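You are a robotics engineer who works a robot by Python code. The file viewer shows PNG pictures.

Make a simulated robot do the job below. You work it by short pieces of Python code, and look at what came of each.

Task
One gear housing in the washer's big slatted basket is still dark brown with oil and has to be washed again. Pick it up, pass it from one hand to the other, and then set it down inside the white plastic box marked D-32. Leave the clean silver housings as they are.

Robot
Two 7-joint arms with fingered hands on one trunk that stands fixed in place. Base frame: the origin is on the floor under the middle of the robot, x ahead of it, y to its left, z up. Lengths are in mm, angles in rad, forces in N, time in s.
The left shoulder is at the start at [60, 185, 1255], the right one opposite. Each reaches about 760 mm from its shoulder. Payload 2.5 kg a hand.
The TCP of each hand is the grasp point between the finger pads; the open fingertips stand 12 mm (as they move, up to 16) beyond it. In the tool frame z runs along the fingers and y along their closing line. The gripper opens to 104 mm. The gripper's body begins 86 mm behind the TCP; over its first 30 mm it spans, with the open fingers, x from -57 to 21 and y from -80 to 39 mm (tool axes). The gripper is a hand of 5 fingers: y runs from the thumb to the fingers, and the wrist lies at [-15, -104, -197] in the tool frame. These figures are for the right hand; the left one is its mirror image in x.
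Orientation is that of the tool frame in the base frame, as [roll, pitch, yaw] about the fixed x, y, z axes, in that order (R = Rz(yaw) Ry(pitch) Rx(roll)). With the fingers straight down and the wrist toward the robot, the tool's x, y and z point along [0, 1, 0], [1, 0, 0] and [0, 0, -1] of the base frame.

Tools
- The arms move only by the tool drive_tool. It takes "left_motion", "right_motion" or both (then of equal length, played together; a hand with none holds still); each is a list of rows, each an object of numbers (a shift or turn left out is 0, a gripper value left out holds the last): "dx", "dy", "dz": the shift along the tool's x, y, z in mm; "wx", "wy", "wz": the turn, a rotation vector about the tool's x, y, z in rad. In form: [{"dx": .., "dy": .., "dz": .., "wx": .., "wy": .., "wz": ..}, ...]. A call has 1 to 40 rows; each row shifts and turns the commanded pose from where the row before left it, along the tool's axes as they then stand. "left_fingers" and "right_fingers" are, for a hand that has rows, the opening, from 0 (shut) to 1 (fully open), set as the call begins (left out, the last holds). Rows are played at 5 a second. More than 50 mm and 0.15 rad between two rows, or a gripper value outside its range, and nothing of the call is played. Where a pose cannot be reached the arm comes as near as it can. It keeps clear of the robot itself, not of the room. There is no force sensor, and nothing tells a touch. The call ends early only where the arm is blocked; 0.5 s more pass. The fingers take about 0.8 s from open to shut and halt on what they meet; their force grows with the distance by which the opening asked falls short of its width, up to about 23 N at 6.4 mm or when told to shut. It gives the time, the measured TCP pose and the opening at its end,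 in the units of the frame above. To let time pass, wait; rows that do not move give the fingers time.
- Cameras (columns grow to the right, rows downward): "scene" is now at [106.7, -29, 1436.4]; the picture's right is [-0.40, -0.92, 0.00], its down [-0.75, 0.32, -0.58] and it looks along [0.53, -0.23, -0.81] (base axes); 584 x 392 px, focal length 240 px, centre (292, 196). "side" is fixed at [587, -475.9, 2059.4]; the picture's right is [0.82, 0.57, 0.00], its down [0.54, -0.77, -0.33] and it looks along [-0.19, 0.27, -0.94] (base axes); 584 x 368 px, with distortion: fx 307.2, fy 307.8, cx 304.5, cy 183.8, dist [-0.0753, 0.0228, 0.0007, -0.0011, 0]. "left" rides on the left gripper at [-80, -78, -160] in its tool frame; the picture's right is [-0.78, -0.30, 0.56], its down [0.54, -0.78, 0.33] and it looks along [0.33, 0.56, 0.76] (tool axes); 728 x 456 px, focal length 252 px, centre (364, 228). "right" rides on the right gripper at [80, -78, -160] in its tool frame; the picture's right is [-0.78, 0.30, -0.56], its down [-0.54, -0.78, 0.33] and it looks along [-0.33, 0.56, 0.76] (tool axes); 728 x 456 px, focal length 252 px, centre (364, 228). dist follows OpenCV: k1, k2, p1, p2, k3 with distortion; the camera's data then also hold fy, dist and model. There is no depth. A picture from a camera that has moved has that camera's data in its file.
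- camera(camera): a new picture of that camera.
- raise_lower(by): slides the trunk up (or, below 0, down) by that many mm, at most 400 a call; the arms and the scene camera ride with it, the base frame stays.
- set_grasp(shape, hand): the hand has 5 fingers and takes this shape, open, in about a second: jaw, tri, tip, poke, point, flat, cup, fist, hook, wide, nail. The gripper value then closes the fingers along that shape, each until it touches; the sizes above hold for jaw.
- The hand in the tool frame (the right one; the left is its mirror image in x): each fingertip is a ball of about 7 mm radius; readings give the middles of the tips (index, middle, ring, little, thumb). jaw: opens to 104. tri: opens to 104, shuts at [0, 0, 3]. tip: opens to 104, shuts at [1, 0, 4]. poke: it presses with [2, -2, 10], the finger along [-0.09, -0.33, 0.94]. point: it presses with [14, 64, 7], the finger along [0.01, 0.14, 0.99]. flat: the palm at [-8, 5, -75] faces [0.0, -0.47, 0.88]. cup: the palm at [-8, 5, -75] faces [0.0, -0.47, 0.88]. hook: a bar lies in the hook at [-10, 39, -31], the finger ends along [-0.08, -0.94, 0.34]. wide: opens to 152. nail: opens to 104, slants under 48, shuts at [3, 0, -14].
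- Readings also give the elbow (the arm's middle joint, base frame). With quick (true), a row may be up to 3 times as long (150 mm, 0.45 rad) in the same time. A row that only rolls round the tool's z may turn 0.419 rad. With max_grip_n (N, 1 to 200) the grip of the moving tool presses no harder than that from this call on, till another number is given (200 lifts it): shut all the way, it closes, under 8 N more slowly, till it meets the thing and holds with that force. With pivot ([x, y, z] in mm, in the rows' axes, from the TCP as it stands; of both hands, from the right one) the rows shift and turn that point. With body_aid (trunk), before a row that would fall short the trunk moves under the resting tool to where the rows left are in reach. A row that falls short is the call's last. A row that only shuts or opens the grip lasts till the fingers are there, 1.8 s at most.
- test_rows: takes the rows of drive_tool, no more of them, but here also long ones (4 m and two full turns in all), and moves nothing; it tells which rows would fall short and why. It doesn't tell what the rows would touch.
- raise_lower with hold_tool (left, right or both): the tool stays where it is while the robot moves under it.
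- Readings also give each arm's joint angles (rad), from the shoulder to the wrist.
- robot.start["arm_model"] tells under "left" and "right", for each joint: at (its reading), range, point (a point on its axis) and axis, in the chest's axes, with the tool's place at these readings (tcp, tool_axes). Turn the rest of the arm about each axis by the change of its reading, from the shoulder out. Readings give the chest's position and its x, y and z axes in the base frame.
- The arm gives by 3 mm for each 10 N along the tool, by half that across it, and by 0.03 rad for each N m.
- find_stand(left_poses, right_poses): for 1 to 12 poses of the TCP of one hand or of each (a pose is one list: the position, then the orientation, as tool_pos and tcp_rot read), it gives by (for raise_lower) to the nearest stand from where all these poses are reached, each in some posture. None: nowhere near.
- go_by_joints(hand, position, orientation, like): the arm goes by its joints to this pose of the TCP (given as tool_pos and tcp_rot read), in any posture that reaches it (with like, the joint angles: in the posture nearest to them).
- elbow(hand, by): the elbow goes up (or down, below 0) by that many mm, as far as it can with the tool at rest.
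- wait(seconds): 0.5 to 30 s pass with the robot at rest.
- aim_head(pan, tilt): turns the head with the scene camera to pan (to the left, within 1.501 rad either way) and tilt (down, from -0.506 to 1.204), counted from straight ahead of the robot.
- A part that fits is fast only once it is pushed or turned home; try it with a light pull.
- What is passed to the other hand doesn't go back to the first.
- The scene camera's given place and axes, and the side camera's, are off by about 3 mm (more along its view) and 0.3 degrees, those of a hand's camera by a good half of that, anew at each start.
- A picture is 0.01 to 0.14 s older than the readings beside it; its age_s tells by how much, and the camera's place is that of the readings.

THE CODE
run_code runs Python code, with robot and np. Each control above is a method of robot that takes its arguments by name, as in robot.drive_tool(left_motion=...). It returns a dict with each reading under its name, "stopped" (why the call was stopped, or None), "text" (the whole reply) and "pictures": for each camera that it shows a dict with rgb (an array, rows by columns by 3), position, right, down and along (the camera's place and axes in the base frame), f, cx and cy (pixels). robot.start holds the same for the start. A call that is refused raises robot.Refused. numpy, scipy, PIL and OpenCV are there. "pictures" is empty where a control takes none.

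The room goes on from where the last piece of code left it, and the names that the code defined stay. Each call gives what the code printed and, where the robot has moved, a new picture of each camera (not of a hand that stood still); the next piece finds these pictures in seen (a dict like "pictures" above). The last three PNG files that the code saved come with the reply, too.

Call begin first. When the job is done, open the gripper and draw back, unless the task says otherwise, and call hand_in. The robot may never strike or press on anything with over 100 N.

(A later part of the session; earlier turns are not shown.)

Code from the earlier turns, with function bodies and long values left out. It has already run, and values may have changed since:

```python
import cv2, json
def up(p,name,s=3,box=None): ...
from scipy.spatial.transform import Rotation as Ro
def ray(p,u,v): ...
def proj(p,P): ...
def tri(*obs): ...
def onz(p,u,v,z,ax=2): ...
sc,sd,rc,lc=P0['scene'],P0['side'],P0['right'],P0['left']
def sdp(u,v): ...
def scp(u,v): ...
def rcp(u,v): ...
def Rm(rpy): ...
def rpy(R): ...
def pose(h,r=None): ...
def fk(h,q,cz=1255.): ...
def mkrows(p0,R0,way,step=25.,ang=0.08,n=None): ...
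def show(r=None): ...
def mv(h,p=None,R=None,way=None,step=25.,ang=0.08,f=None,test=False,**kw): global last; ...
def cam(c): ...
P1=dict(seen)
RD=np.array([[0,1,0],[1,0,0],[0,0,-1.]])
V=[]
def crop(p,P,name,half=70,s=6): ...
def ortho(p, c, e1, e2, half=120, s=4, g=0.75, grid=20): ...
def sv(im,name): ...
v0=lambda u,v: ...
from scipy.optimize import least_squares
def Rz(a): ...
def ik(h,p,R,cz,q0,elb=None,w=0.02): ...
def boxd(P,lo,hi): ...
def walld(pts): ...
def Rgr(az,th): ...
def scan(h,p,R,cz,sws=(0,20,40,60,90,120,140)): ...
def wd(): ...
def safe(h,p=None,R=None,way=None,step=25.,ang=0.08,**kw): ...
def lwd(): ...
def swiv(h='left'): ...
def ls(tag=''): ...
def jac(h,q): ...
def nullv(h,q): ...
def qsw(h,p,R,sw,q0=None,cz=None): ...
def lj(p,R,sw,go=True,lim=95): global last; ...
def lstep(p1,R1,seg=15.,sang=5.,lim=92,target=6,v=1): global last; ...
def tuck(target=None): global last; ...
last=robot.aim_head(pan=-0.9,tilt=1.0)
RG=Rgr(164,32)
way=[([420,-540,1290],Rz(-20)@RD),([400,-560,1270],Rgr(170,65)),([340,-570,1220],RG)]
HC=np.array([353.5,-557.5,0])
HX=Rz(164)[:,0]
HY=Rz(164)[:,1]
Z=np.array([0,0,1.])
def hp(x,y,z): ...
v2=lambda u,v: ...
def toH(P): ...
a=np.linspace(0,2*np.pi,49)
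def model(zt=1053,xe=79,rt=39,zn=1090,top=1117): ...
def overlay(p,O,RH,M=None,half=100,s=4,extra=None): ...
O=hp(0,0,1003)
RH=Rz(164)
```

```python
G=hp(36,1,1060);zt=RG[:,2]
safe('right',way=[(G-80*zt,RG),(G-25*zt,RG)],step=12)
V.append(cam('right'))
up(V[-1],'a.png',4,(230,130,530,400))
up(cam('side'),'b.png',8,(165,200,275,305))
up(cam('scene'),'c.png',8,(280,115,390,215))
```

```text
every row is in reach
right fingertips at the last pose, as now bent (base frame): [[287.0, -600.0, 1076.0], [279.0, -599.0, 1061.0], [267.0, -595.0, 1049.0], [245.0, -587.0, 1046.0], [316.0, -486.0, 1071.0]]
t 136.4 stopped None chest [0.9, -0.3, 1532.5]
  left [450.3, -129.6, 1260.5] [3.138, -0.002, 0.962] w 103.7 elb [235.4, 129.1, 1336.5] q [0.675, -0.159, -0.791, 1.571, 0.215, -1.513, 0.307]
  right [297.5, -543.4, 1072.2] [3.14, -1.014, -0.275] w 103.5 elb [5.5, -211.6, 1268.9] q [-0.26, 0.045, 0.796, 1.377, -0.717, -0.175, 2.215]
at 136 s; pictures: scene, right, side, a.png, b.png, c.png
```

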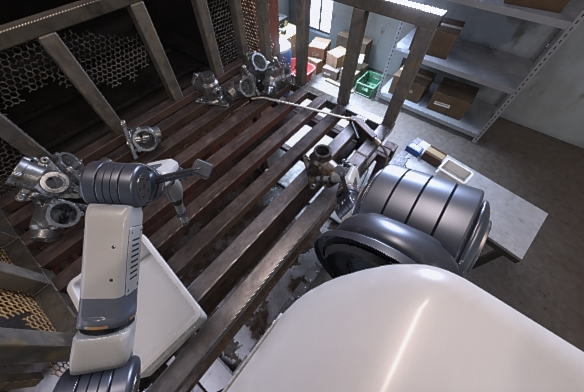

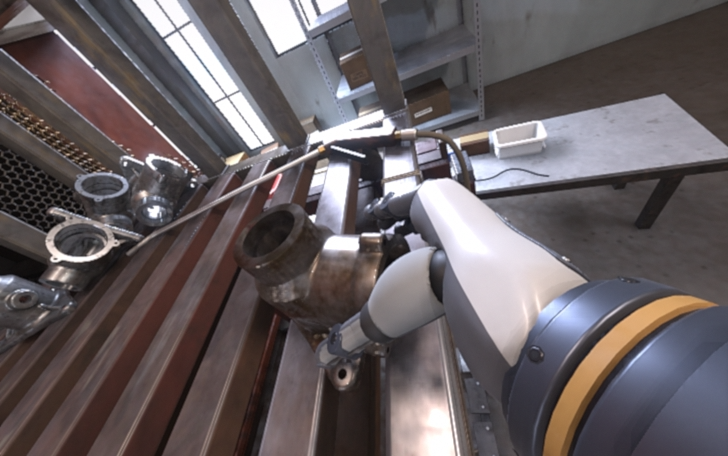

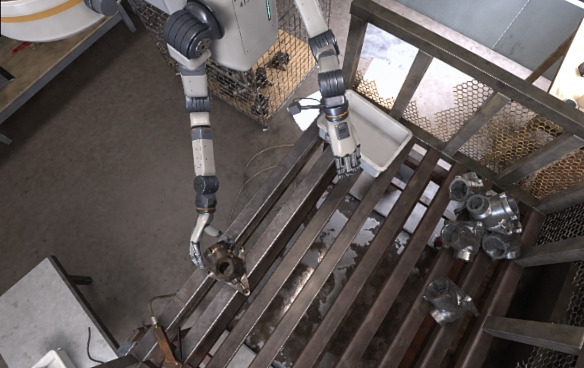

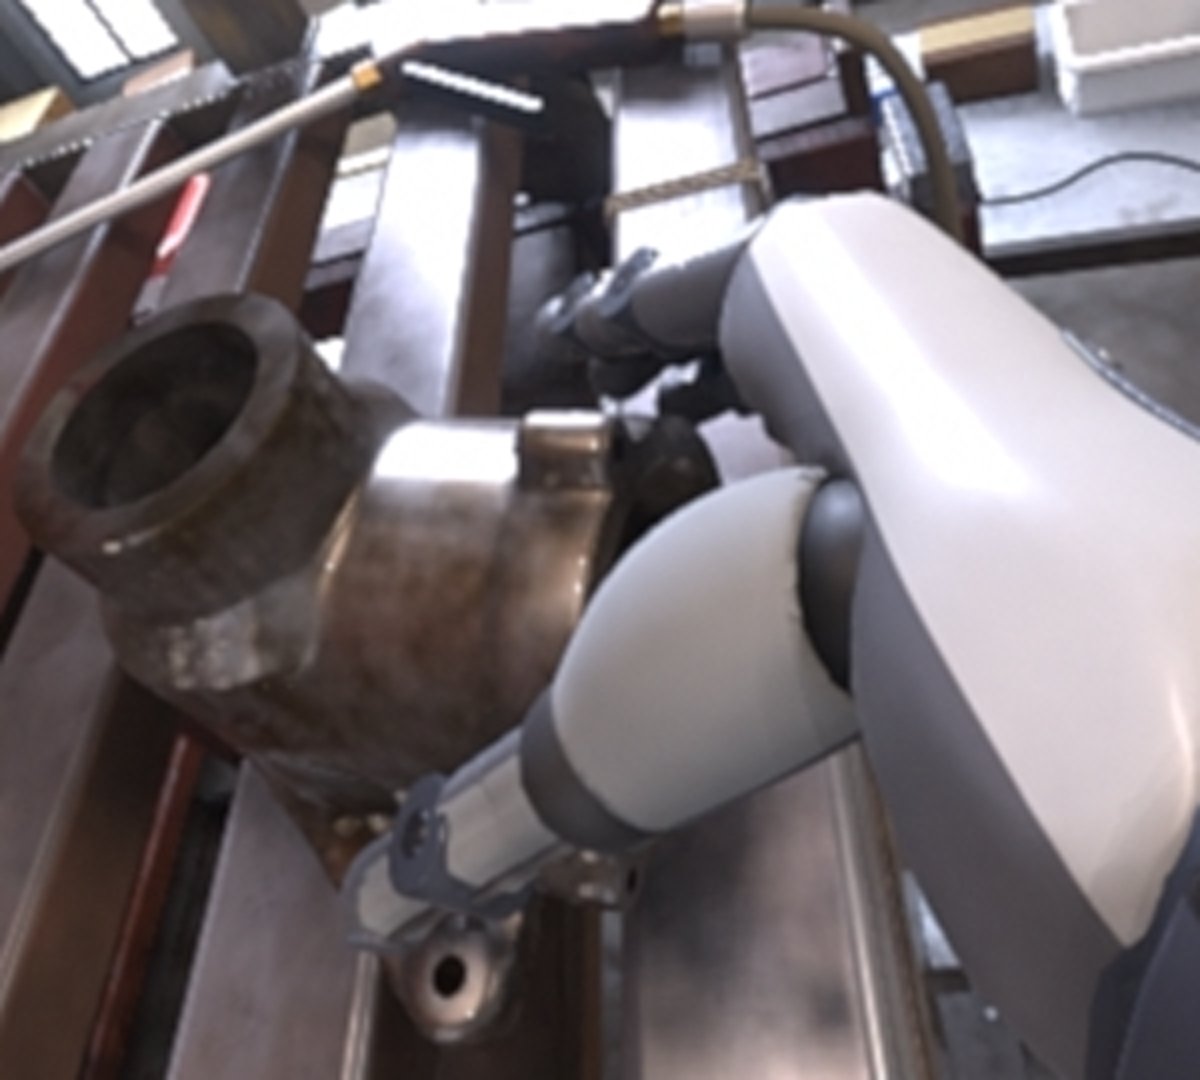

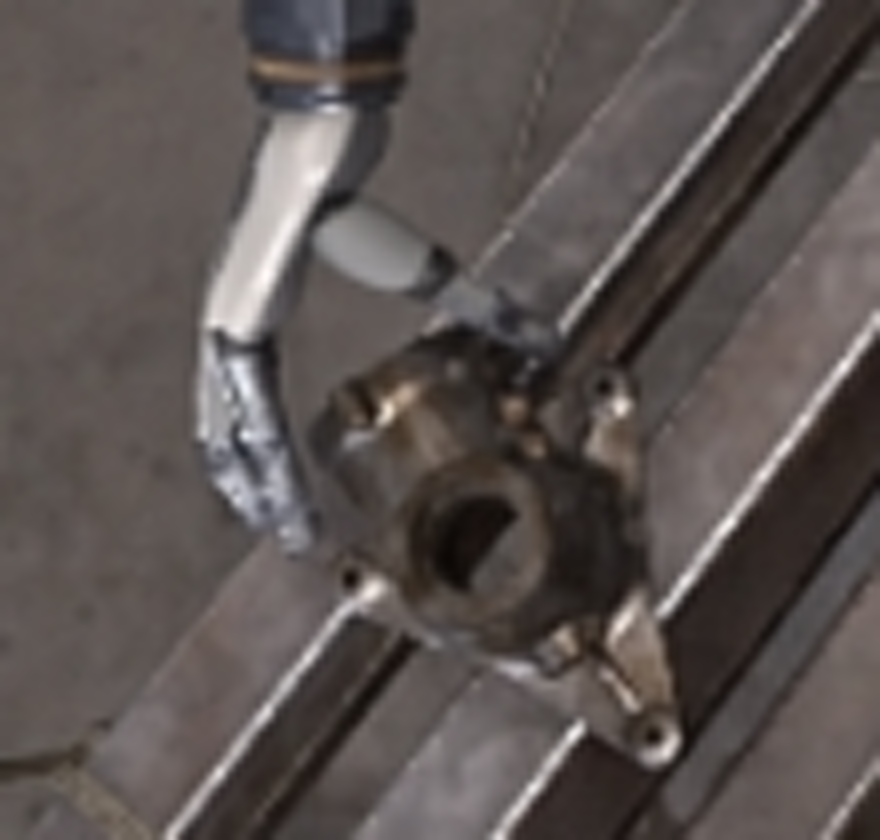

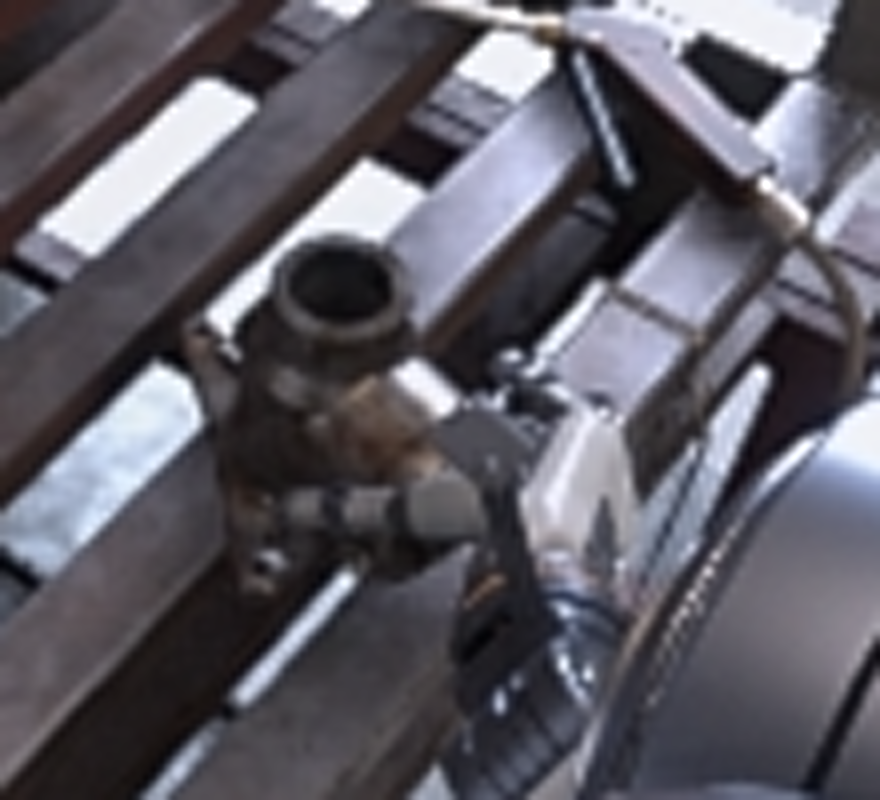

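```python
safe('right',G,RG,step=7)
V.append(cam('right'))
def grip(h,f,n=4,**kw):
    global last
    last=robot.drive_tool(**{h+'_motion':[dict(dx=0)]*n,h+'_fingers':f},**kw);show();print('  tips',last[h+'_fingertips'])
grip('right',0.0,5)
V.append(cam('right'))
sv(np.hstack([overlay(V[-2],O,RH),overlay(V[-1],O,RH)]),'a.png')
up(cam('side'),'b.png',8,(165,200,275,305))
```

```text
every row is in reach
right fingertips at the last pose, as now bent (base frame): [[308.0, -605.0, 1064.0], [300.0, -604.0, 1049.0], [288.0, -600.0, 1037.0], [266.0, -592.0, 1034.0], [337.0, -492.0, 1059.0]]
t 137.7 stopped None chest [0.9, -0.1, 1532.5]
  left [450.2, -129.5, 1260.6] [3.138, -0.002, 0.962] w 103.7 elb [235.4, 129.1, 1336.5] q [0.675, -0.159, -0.791, 1.571, 0.215, -1.513, 0.307]
  right [319.4, -548.1, 1060.5] [3.14, -1.014, -0.277] w 103.5 elb [35.4, -212.8, 1263.1] q [-0.136, 0.045, 0.859, 1.253, -0.792, -0.115, 2.183]
t 140.2 stopped None chest [0.7, -0.2, 1532.5]
  left [450.0, -129.6, 1260.6] [3.138, -0.002, 0.962] w 103.7 elb [235.4, 129.1, 1336.5] q [0.675, -0.159, -0.791, 1.571, 0.215, -1.513, 0.307]
  right [319.2, -548.1, 1060.6] [3.138, -1.011, -0.272] w 73.7 elb [35.4, -215.7, 1261.4] q [-0.141, 0.051, 0.853, 1.253, -0.785, -0.115, 2.185]
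  tips [[6.0, 45.4, 4.0], [-11.2, 46.6, 4.0], [-27.8, 43.5, 0.1], [-42.7, 54.4, -16.9], [0.4, -43.7, 3.4]]
origin 239 171 s 4
origin 238 172 s 4
at 140 s; pictures: scene, right, side, a.png, b.png
```

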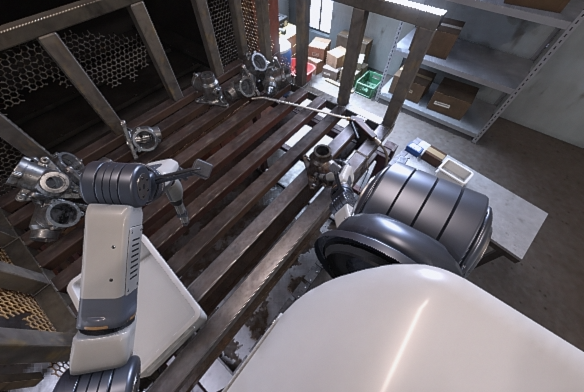

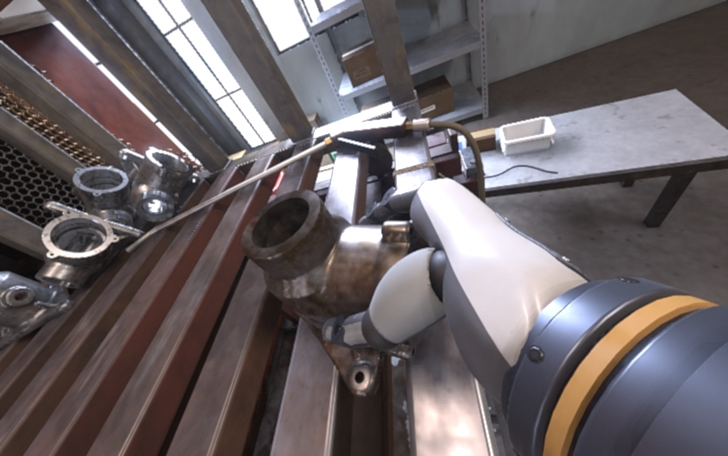

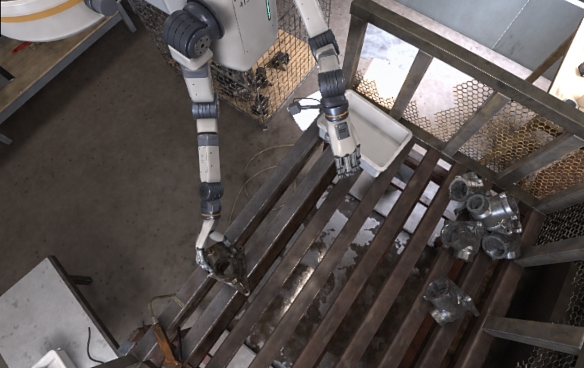

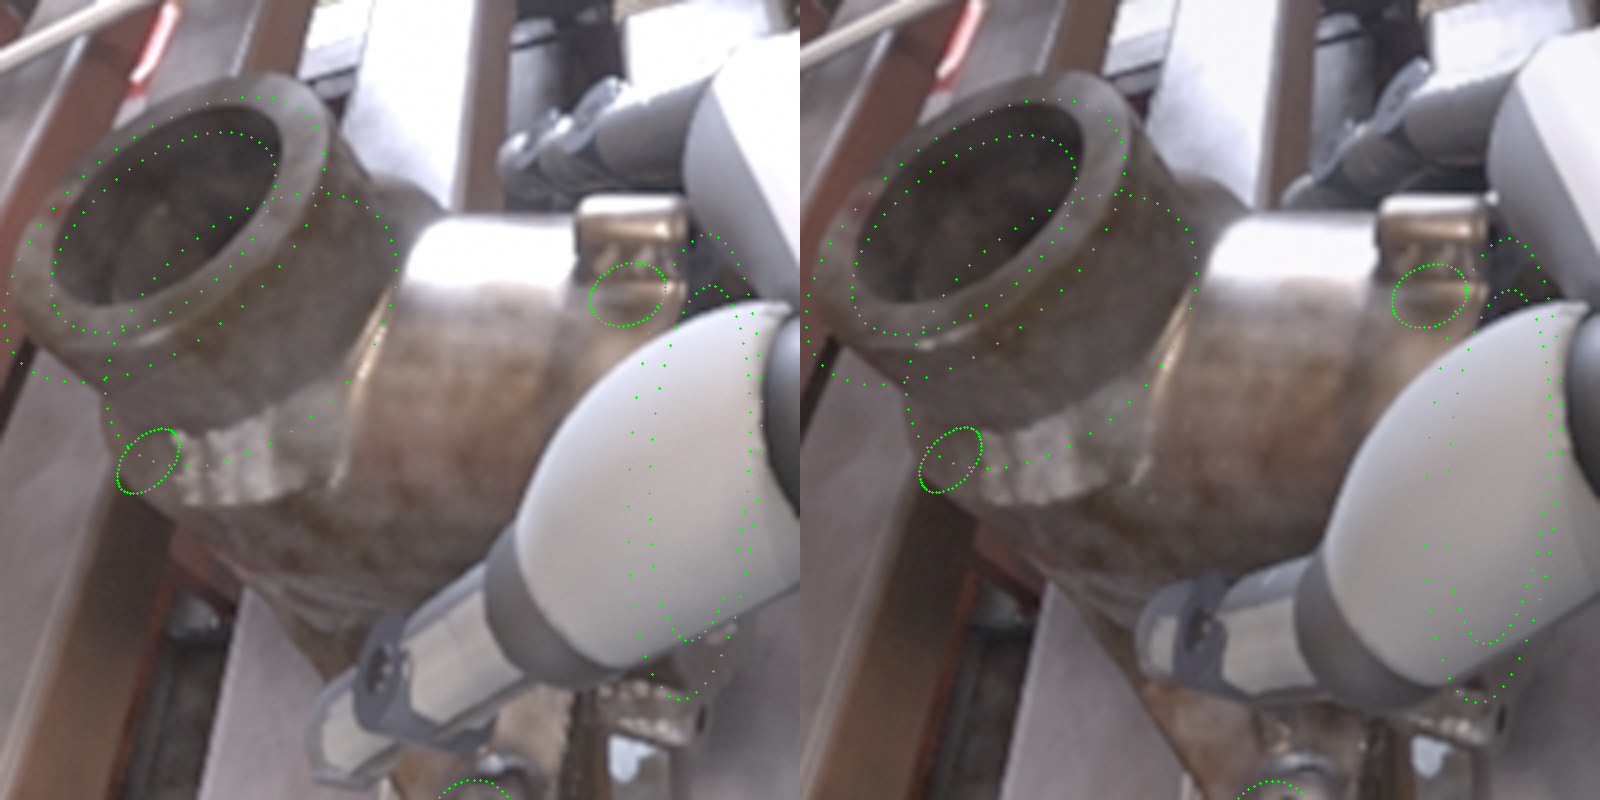

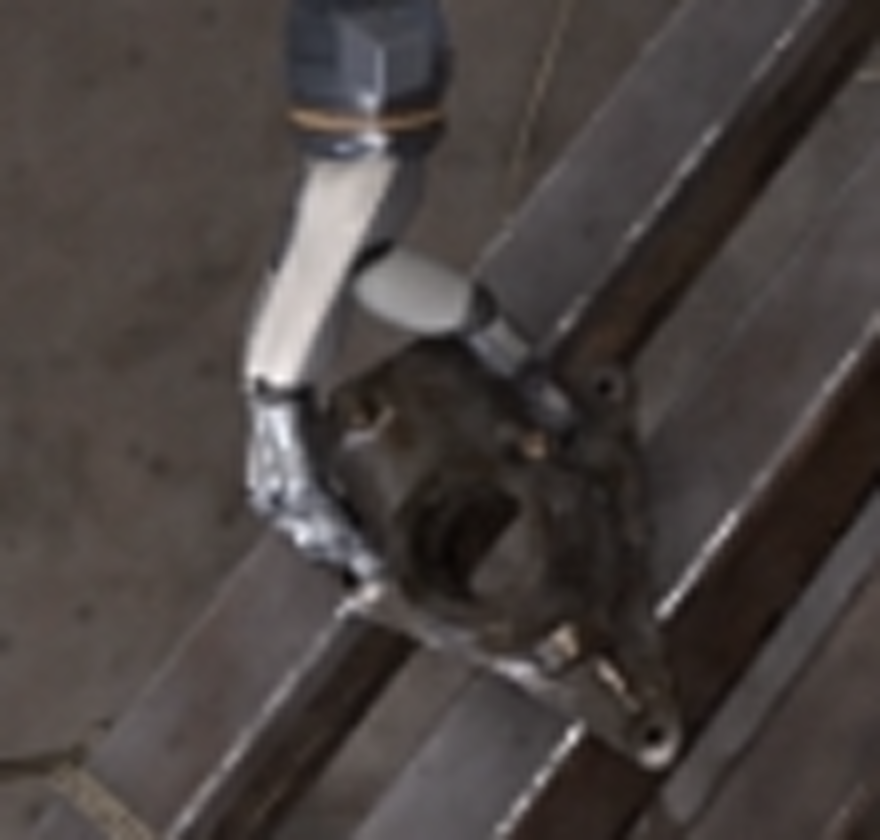

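```python
pg,Rg=pose('right');VG=V[-1]
O_t=Rg.T@(O-pg);RH_t=Rg.T@RH
def held(h='right'):
    p,R=pose(h);return p+R@O_t,R@RH_t
safe('right',pg+[0,0,20],RG,step=4)
last=robot.wait(seconds=1)
V.append(cam('right'));print(last['right_fingertips'])
sv(np.hstack([overlay(VG,O,RH),overlay(V[-1],*held())]),'a.png')
```

```text
every row is in reach
right fingertips at the last pose, as now bent (base frame): [[313.0, -593.0, 1083.0], [304.0, -591.0, 1069.0], [292.0, -586.0, 1056.0], [268.0, -589.0, 1053.0], [335.0, -507.0, 1079.0]]
t 141.7 stopped None chest [-0.8, -0.5, 1532.7]
  left [451.0, -130.3, 1261.1] [3.139, -0.002, 0.962] w 103.7 elb [235.4, 129.1, 1336.5] q [0.675, -0.159, -0.791, 1.571, 0.215, -1.513, 0.307]
  right [319.3, -547.8, 1079.4] [3.141, -1.003, -0.284] w 75.2 elb [10.0, -221.5, 1270.2] q [-0.237, 0.096, 0.733, 1.375, -0.717, -0.258, 2.248]
[[5.7, 42.3, 3.3], [-10.4, 45.9, 3.7], [-27.5, 43.4, 0.0], [-44.3, 51.3, -16.5], [-1.5, -44.8, 3.3]]
origin 238 172 s 4
origin 238 173 s 4
at 143 s; pictures: scene, right, side, a.png
```

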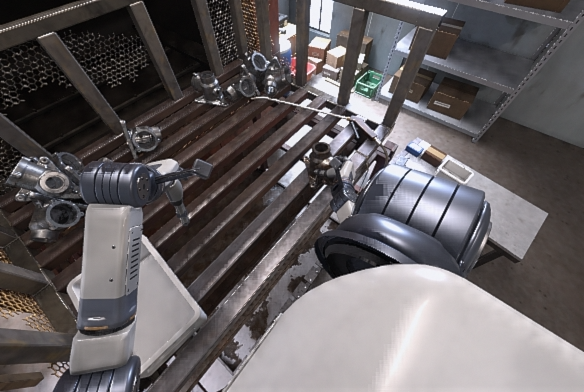

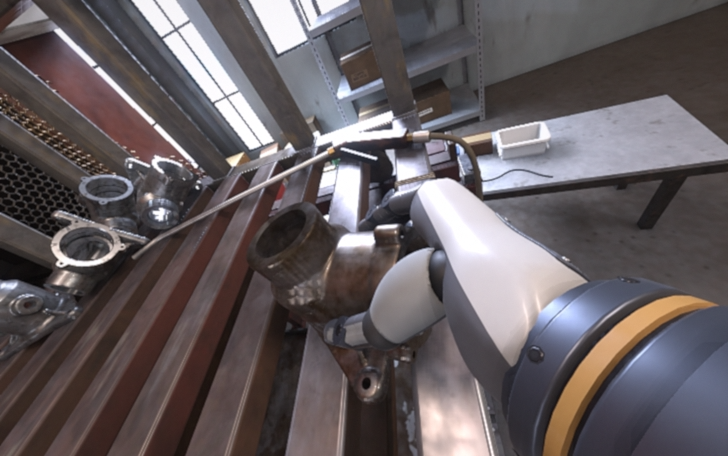

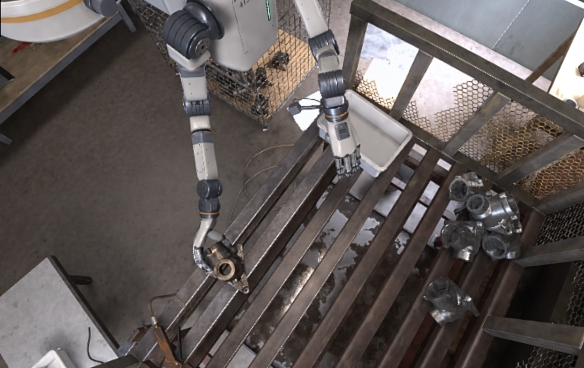

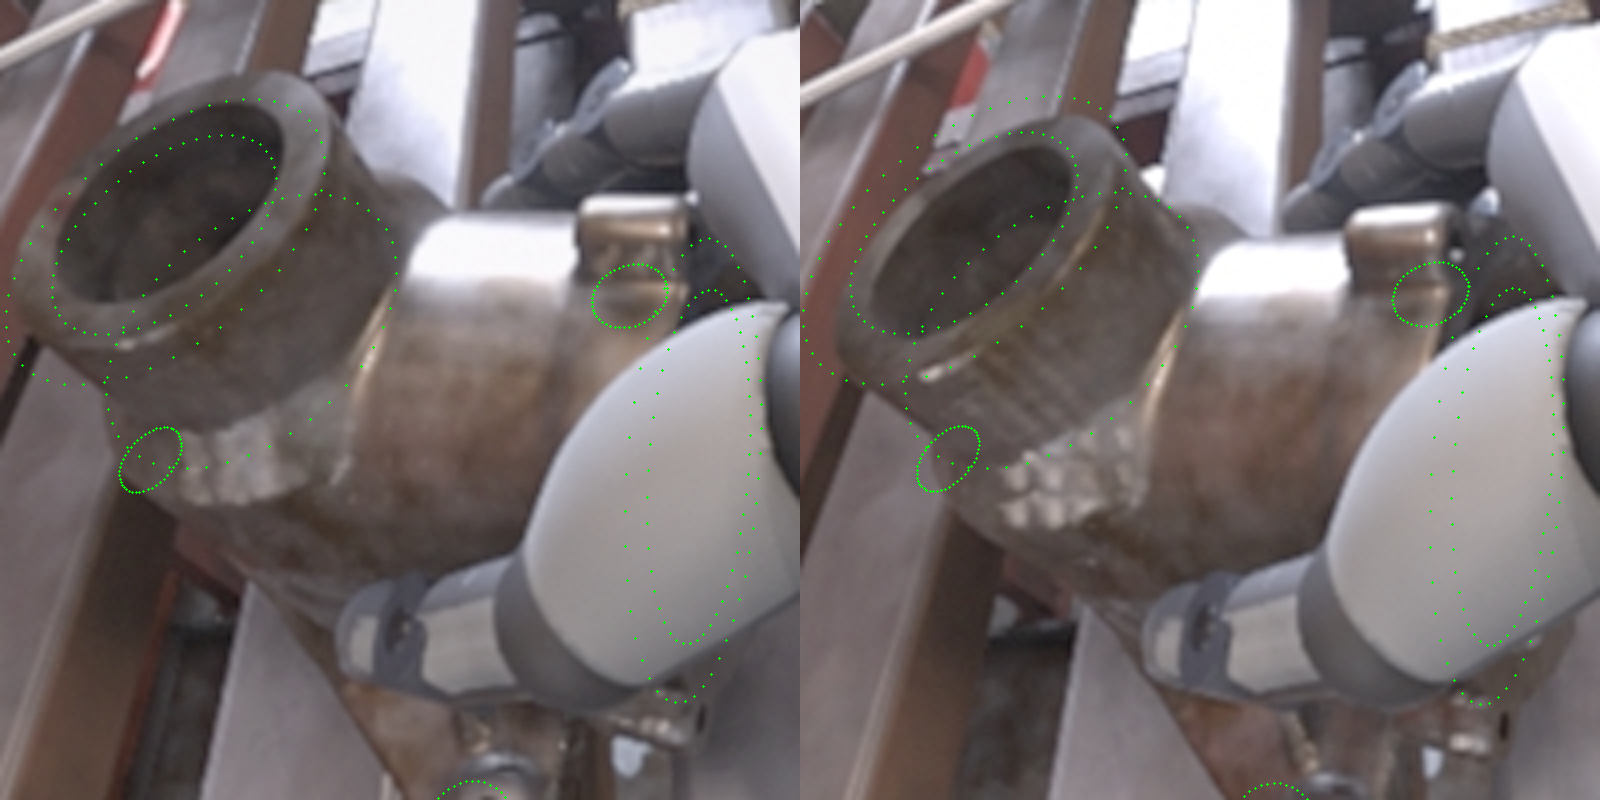

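```python
sdA=cam('side');scA=cam('scene')
up(VG,'a.png',5,(230,180,430,410));up(V[-1],'b.png',5,(230,180,430,410))
sv(np.hstack([cv2.resize(x['rgb'][225:305,190:270],None,fx=9,fy=9,interpolation=cv2.INTER_CUBIC) for x in (sd,sdA)]),'c.png')
```

```text
at 143 s; pictures: a.png, b.png, c.png
```

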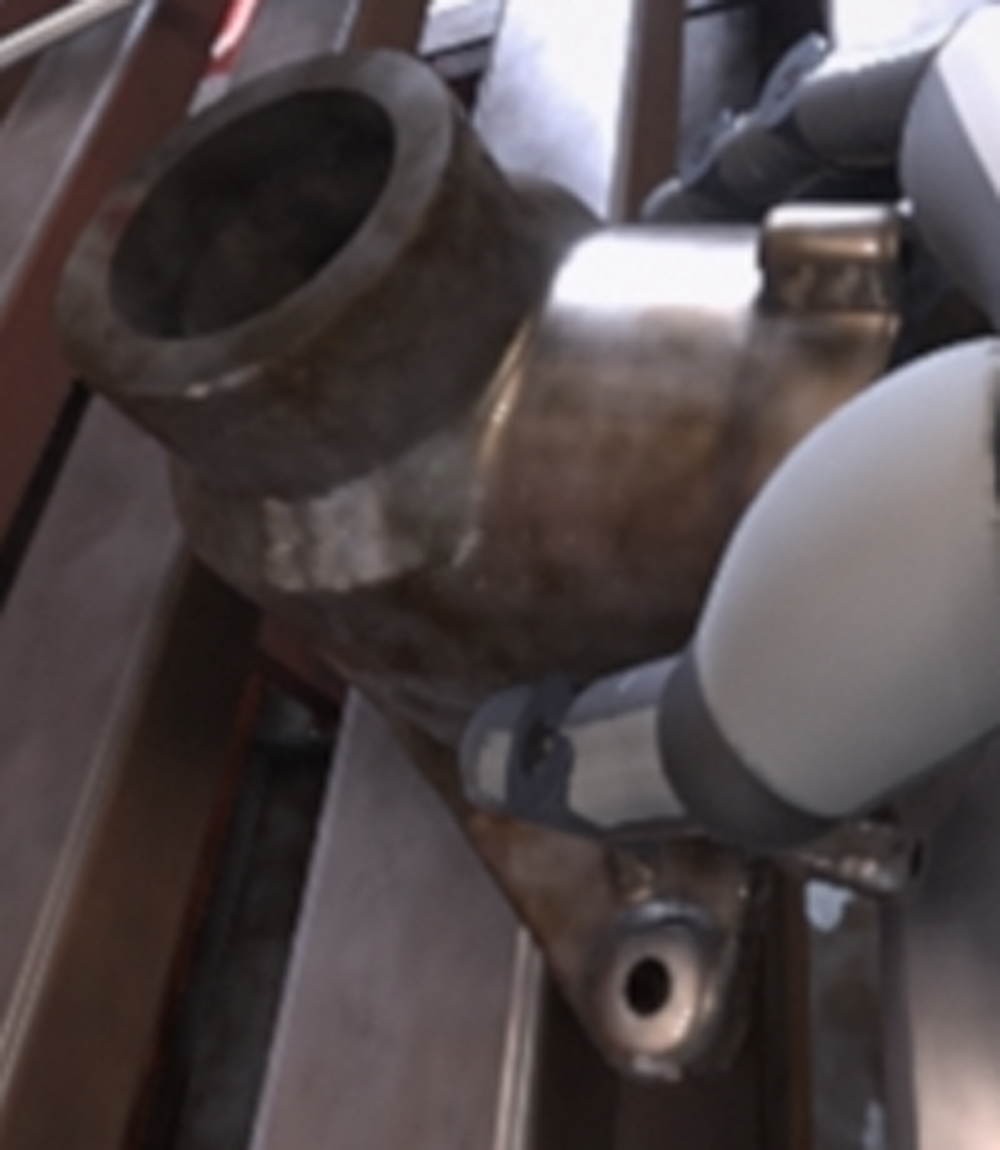

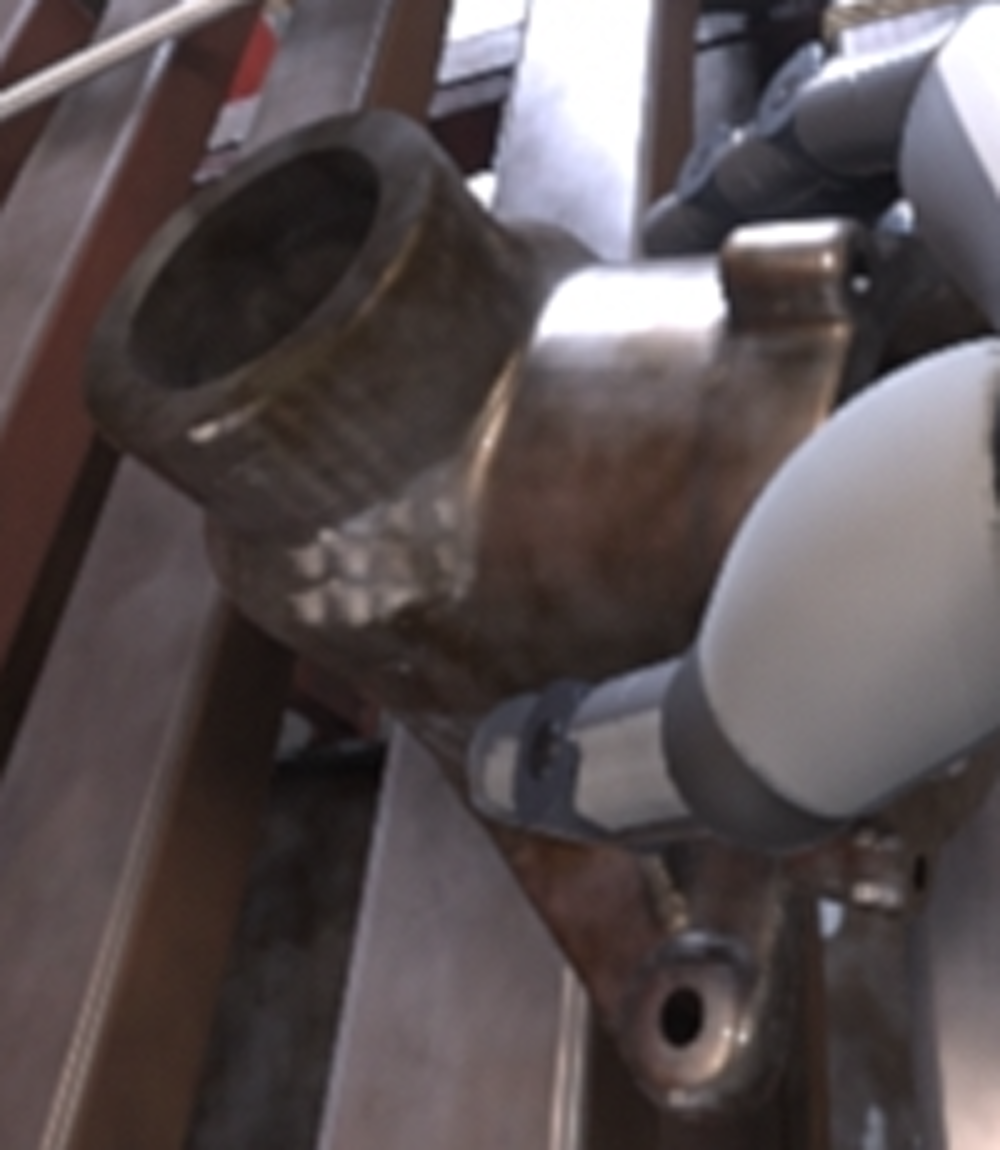

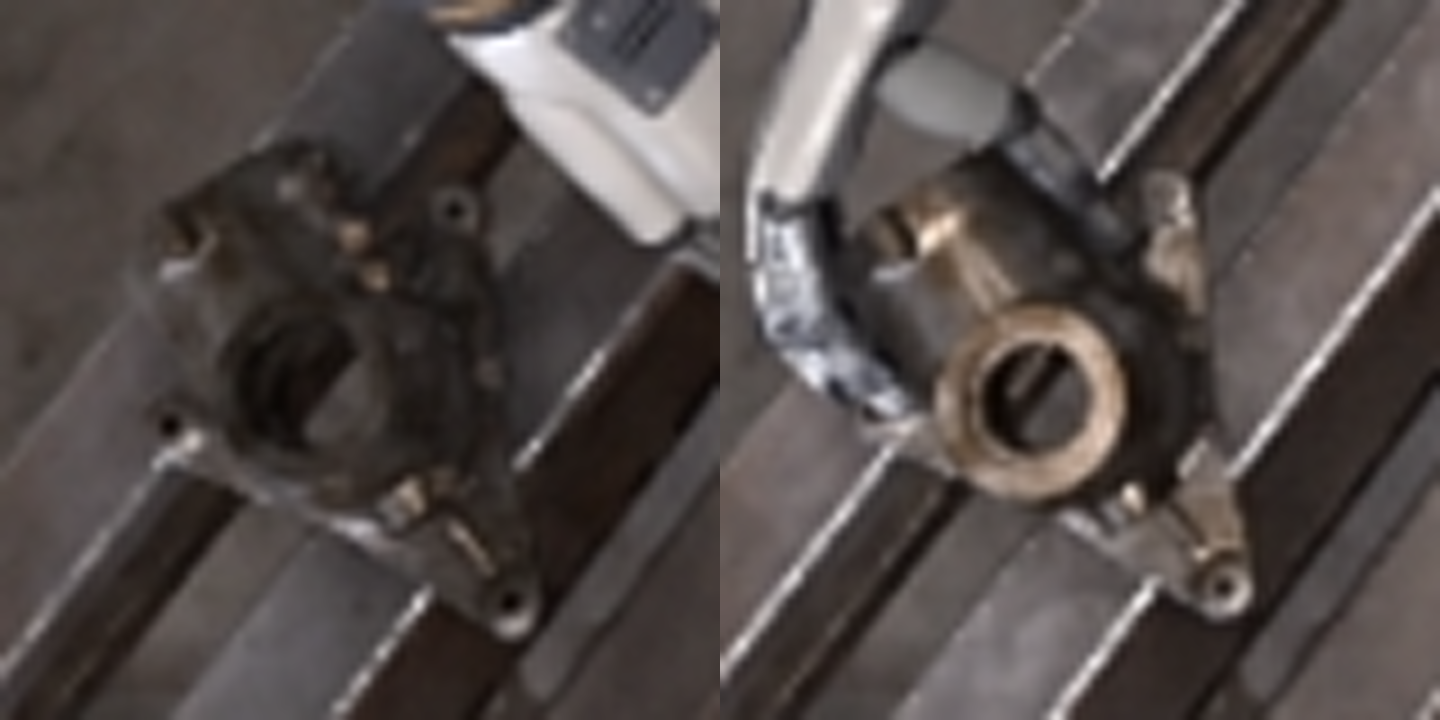

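```python
def nearest(p,u,v,P):
    o,d=ray(p,u,v);return o+d*((P-o)@d)
def fitmove(pairs):
    def f(x):
        R=Ro.from_rotvec(x[3:]).as_matrix();r=[]
        for P,p,uv,w in pairs:
            Q=cH+R@(P-cH)+x[:3];o,d=ray(p,*uv);e=Q-o;r.append(w*(e-d*(e@d)))
        return np.concatenate(r)
    s=least_squares(f,np.zeros(6));return s.x,np.linalg.norm(s.fun.reshape(-1,3),axis=1).round(1)
cH=hp(0,0,1003)
rq=lambda u,v:(230+u/5,180+v/5);sq=lambda u,v:(190+u/9,225+v/9)
pairs=[]
for P,a0,a1 in [(hp(0,0,1118),(250,213),(255,268)),(hp(38,-62,1014),(648,987),(682,1017)),(hp(66,3,1098),(765,250),(725,272)),(hp(83,-38,1035),(915,857),(918,872))]:
    pairs.append((nearest(VG,*rq(*a0),P),V[-1],rq(*a1),1))
for P,a0,a1 in [(hp(0,0,1118),(295,385),(315,398)),(hp(-88,0,1014),(510,598),(502,585)),(hp(75,5,1100),(180,240),(175,235))]:
    pairs.append((nearest(sd,*sq(*a0),P),sdA,sq(*a1),0.5))
x,res=fitmove(pairs);print('shift H',(RH.T@x[:3]).round(1),'rot H deg',np.degrees(RH.T@x[3:]).round(1),res)
Rf=Ro.from_rotvec(x[3:]).as_matrix()
for n,P in dict(slat_edge=hp(-57,0,1003),earB=hp(-98,0,1003),earA=hp(38,-62,1003),earC=hp(38,62,1003),grip=hp(36,0,1057)).items(): print(n,(RH.T@(cH+Rf@(P-cH)+x[:3]-P)).round(1))
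```

```text
shift H [ 5.7 -0.9  9.6] rot H deg [ 0.1 -6.6 -0.8] [1.  0.  0.2 1.2 1.9 0.4 1.6]
slat_edge [ 6.1 -0.1  3.1]
earB [ 6.3  0.5 -1.6]
earA [ 4.6 -1.4 13.9]
earC [ 6.3 -1.5 14.1]
grip [-0.7 -1.4 13.4]
at 143 s; pictures: none, as the robot has not moved
```

```python
VA=V[-1]
safe('right',pg+[0,0,26],RG,step=2)
last=robot.wait(seconds=1.5)
V.append(cam('right'));print(last['right_fingertips'],last['right_width'])
def blend(a,b,box=(230,180,430,410),s=4):
    A=[cv2.resize(x['rgb'][box[1]:box[3],box[0]:box[2]],None,fx=s,fy=s,interpolation=cv2.INTER_CUBIC) for x in (a,b)]
    A=[((x/255.)**0.7*255).astype(np.uint8) for x in A]
    g=[cv2.cvtColor(x,cv2.COLOR_RGB2GRAY) for x in A]
    return np.hstack([A[1],np.dstack([g[0],g[1],g[1]])])
sv(blend(VA,V[-1]),'a.png')
```

```text
every row is in reach
right fingertips at the last pose, as now bent (base frame): [[314.0, -591.0, 1089.0], [304.0, -592.0, 1076.0], [293.0, -586.0, 1063.0], [269.0, -587.0, 1057.0], [334.0, -506.0, 1084.0]]
t 144.0 stopped None chest [-0.1, 0.8, 1534.0]
  left [450.5, -129.0, 1260.9] [3.138, -0.002, 0.962] w 103.7 elb [235.4, 129.1, 1336.5] q [0.674, -0.159, -0.791, 1.571, 0.215, -1.511, 0.307]
  right [319.4, -548.7, 1096.7] [3.131, -1.022, -0.27] w 38.6 elb [2.1, -225.5, 1272.3] q [-0.272, 0.113, 0.709, 1.435, -0.67, -0.29, 2.241]
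[[6.1, 24.7, 4.0], [-11.3, 31.9, 5.1], [-27.0, 38.9, 0.2], [-41.8, 42.3, -12.5], [3.2, -22.6, 3.2]] 38.7
at 145 s; pictures: scene, right, side, a.png
```

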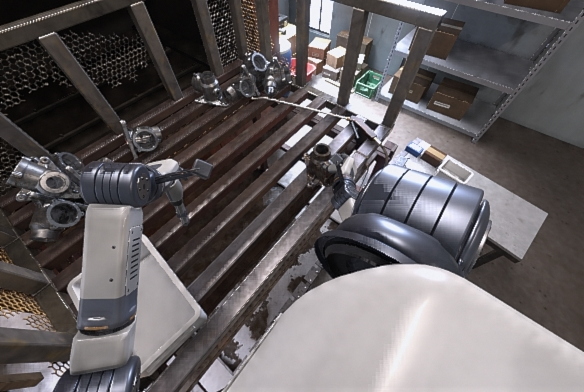

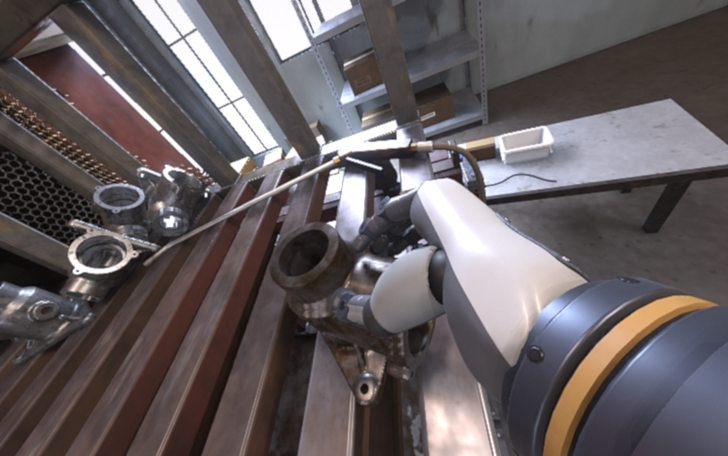

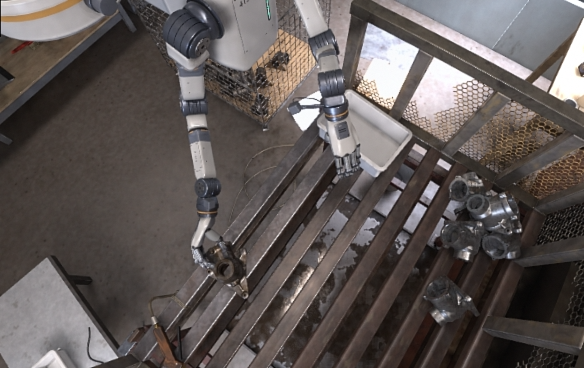

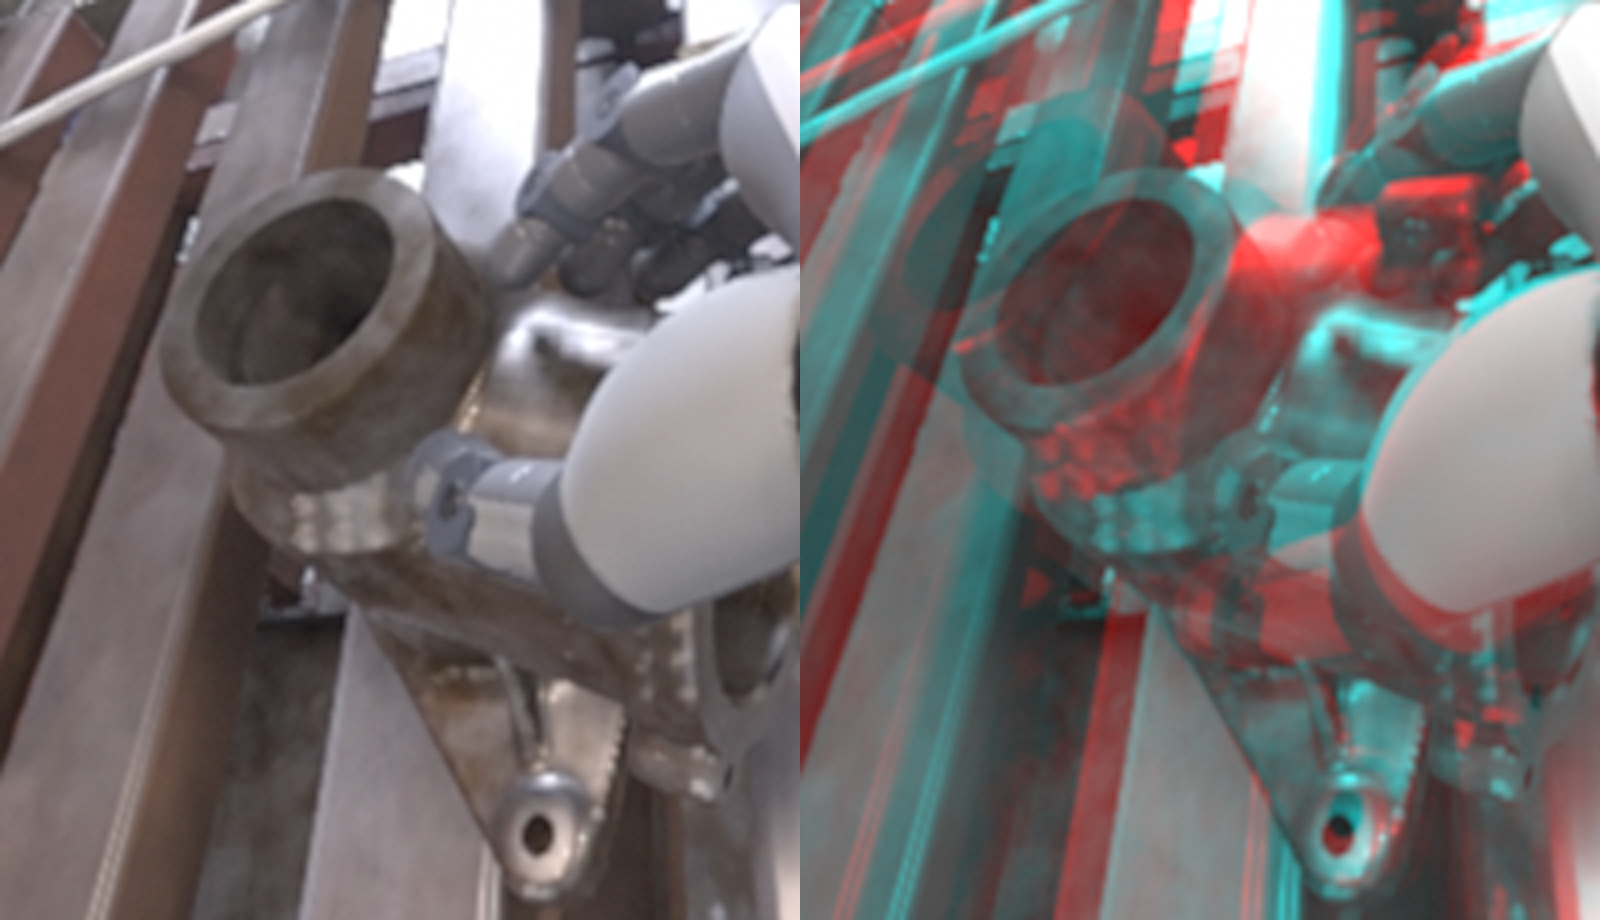

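```python
grip('right',1.0,4)
print(last['text'])
safe('right',hp(95,1,1110),RG,step=10)
V.append(cam('right'));sdB=cam('side')
sv(np.hstack([overlay(V[-1],O,RH),overlay(V[2],O,RH)]),'a.png')
sv(np.hstack([cv2.resize(x['rgb'][225:305,190:270],None,fx=9,fy=9,interpolation=cv2.INTER_CUBIC) for x in (sd,sdB)]),'c.png')
```

```text
t 147.4 stopped None chest [-0.4, -1.0, 1532.8]
  left [451.0, -130.3, 1261.3] [3.138, -0.002, 0.962] w 103.7 elb [235.4, 129.1, 1336.5] q [0.675, -0.159, -0.791, 1.571, 0.215, -1.513, 0.307]
  right [319.3, -548.6, 1087.3] [-3.141, -1.01, -0.284] w 103.4 elb [7.4, -228.7, 1271.9] q [-0.255, 0.106, 0.716, 1.407, -0.684, -0.283, 2.241]
  tips [[5.8, 58.8, 3.1], [-10.2, 58.8, 4.3], [-26.5, 58.7, 0.1], [-42.2, 56.4, -18.9], [1.0, -60.6, 0.9]]
clock: 147.4
left_tool_pos: [451.0, -130.3, 1261.3]
left_tcp_rot: [3.138, -0.002, 0.962]
left_width: 103.7
left_shape: jaw
left_fingertips: [[-5.9, 57.9, 2.8], [11.1, 58.3, 4.9], [28.1, 60.2, -0.4], [42.3, 56.5, -19.0], [-0.3, -59.3, 2.0]]
left_joint angles: [0.675, -0.159, -0.791, 1.571, 0.215, -1.513, 0.307]
left_elbow: [235.4, 129.1, 1336.5]
right_tool_pos: [319.3, -548.6, 1087.3]
right_tcp_rot: [-3.141, -1.01, -0.284]
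right_width: 103.4
right_shape: jaw
right_fingertips: [[5.8, 58.8, 3.1], [-10.2, 58.8, 4.3], [-26.5, 58.7, 0.1], [-42.2, 56.4, -18.9], [1.0, -60.6, 0.9]]
right_joint angles: [-0.255, 0.106, 0.716, 1.407, -0.684, -0.283, 2.241]
right_elbow: [7.4, -228.7, 1271.9]
right joints allow a turn about the tool's z of: [2.967, -1.396]
trunk travel left (down, up): [-928.0, 12.0]
chest position: [-0.4, -1.0, 1532.8]
chest axes: [[1.0, 0.0, 0.0], [0.0, 1.0, 0.0001], [0.0, -0.0001, 1.0]]
head pan, tilt: [-0.901, 1.0]
every row is in reach
right fingertips at the last pose, as now bent (base frame): [[252.0, -590.0, 1113.0], [244.0, -588.0, 1098.0], [232.0, -585.0, 1087.0], [209.0, -576.0, 1083.0], [280.0, -475.0, 1110.0]]
t 149.3 stopped None chest [-0.5, -1.0, 1532.7]
  left [450.9, -130.3, 1261.3] [3.138, -0.002, 0.962] w 103.7 elb [235.4, 129.1, 1336.5] q [0.675, -0.159, -0.791, 1.571, 0.215, -1.513, 0.307]
  right [263.1, -531.6, 1109.2] [-3.141, -1.009, -0.284] w 103.4 elb [-55.4, -214.6, 1289.0] q [-0.496, 0.061, 0.705, 1.639, -0.592, -0.314, 2.271]
origin 210 192 s 4
origin 173 186 s 4
at 149 s; pictures: scene, right, side, a.png, c.png
```

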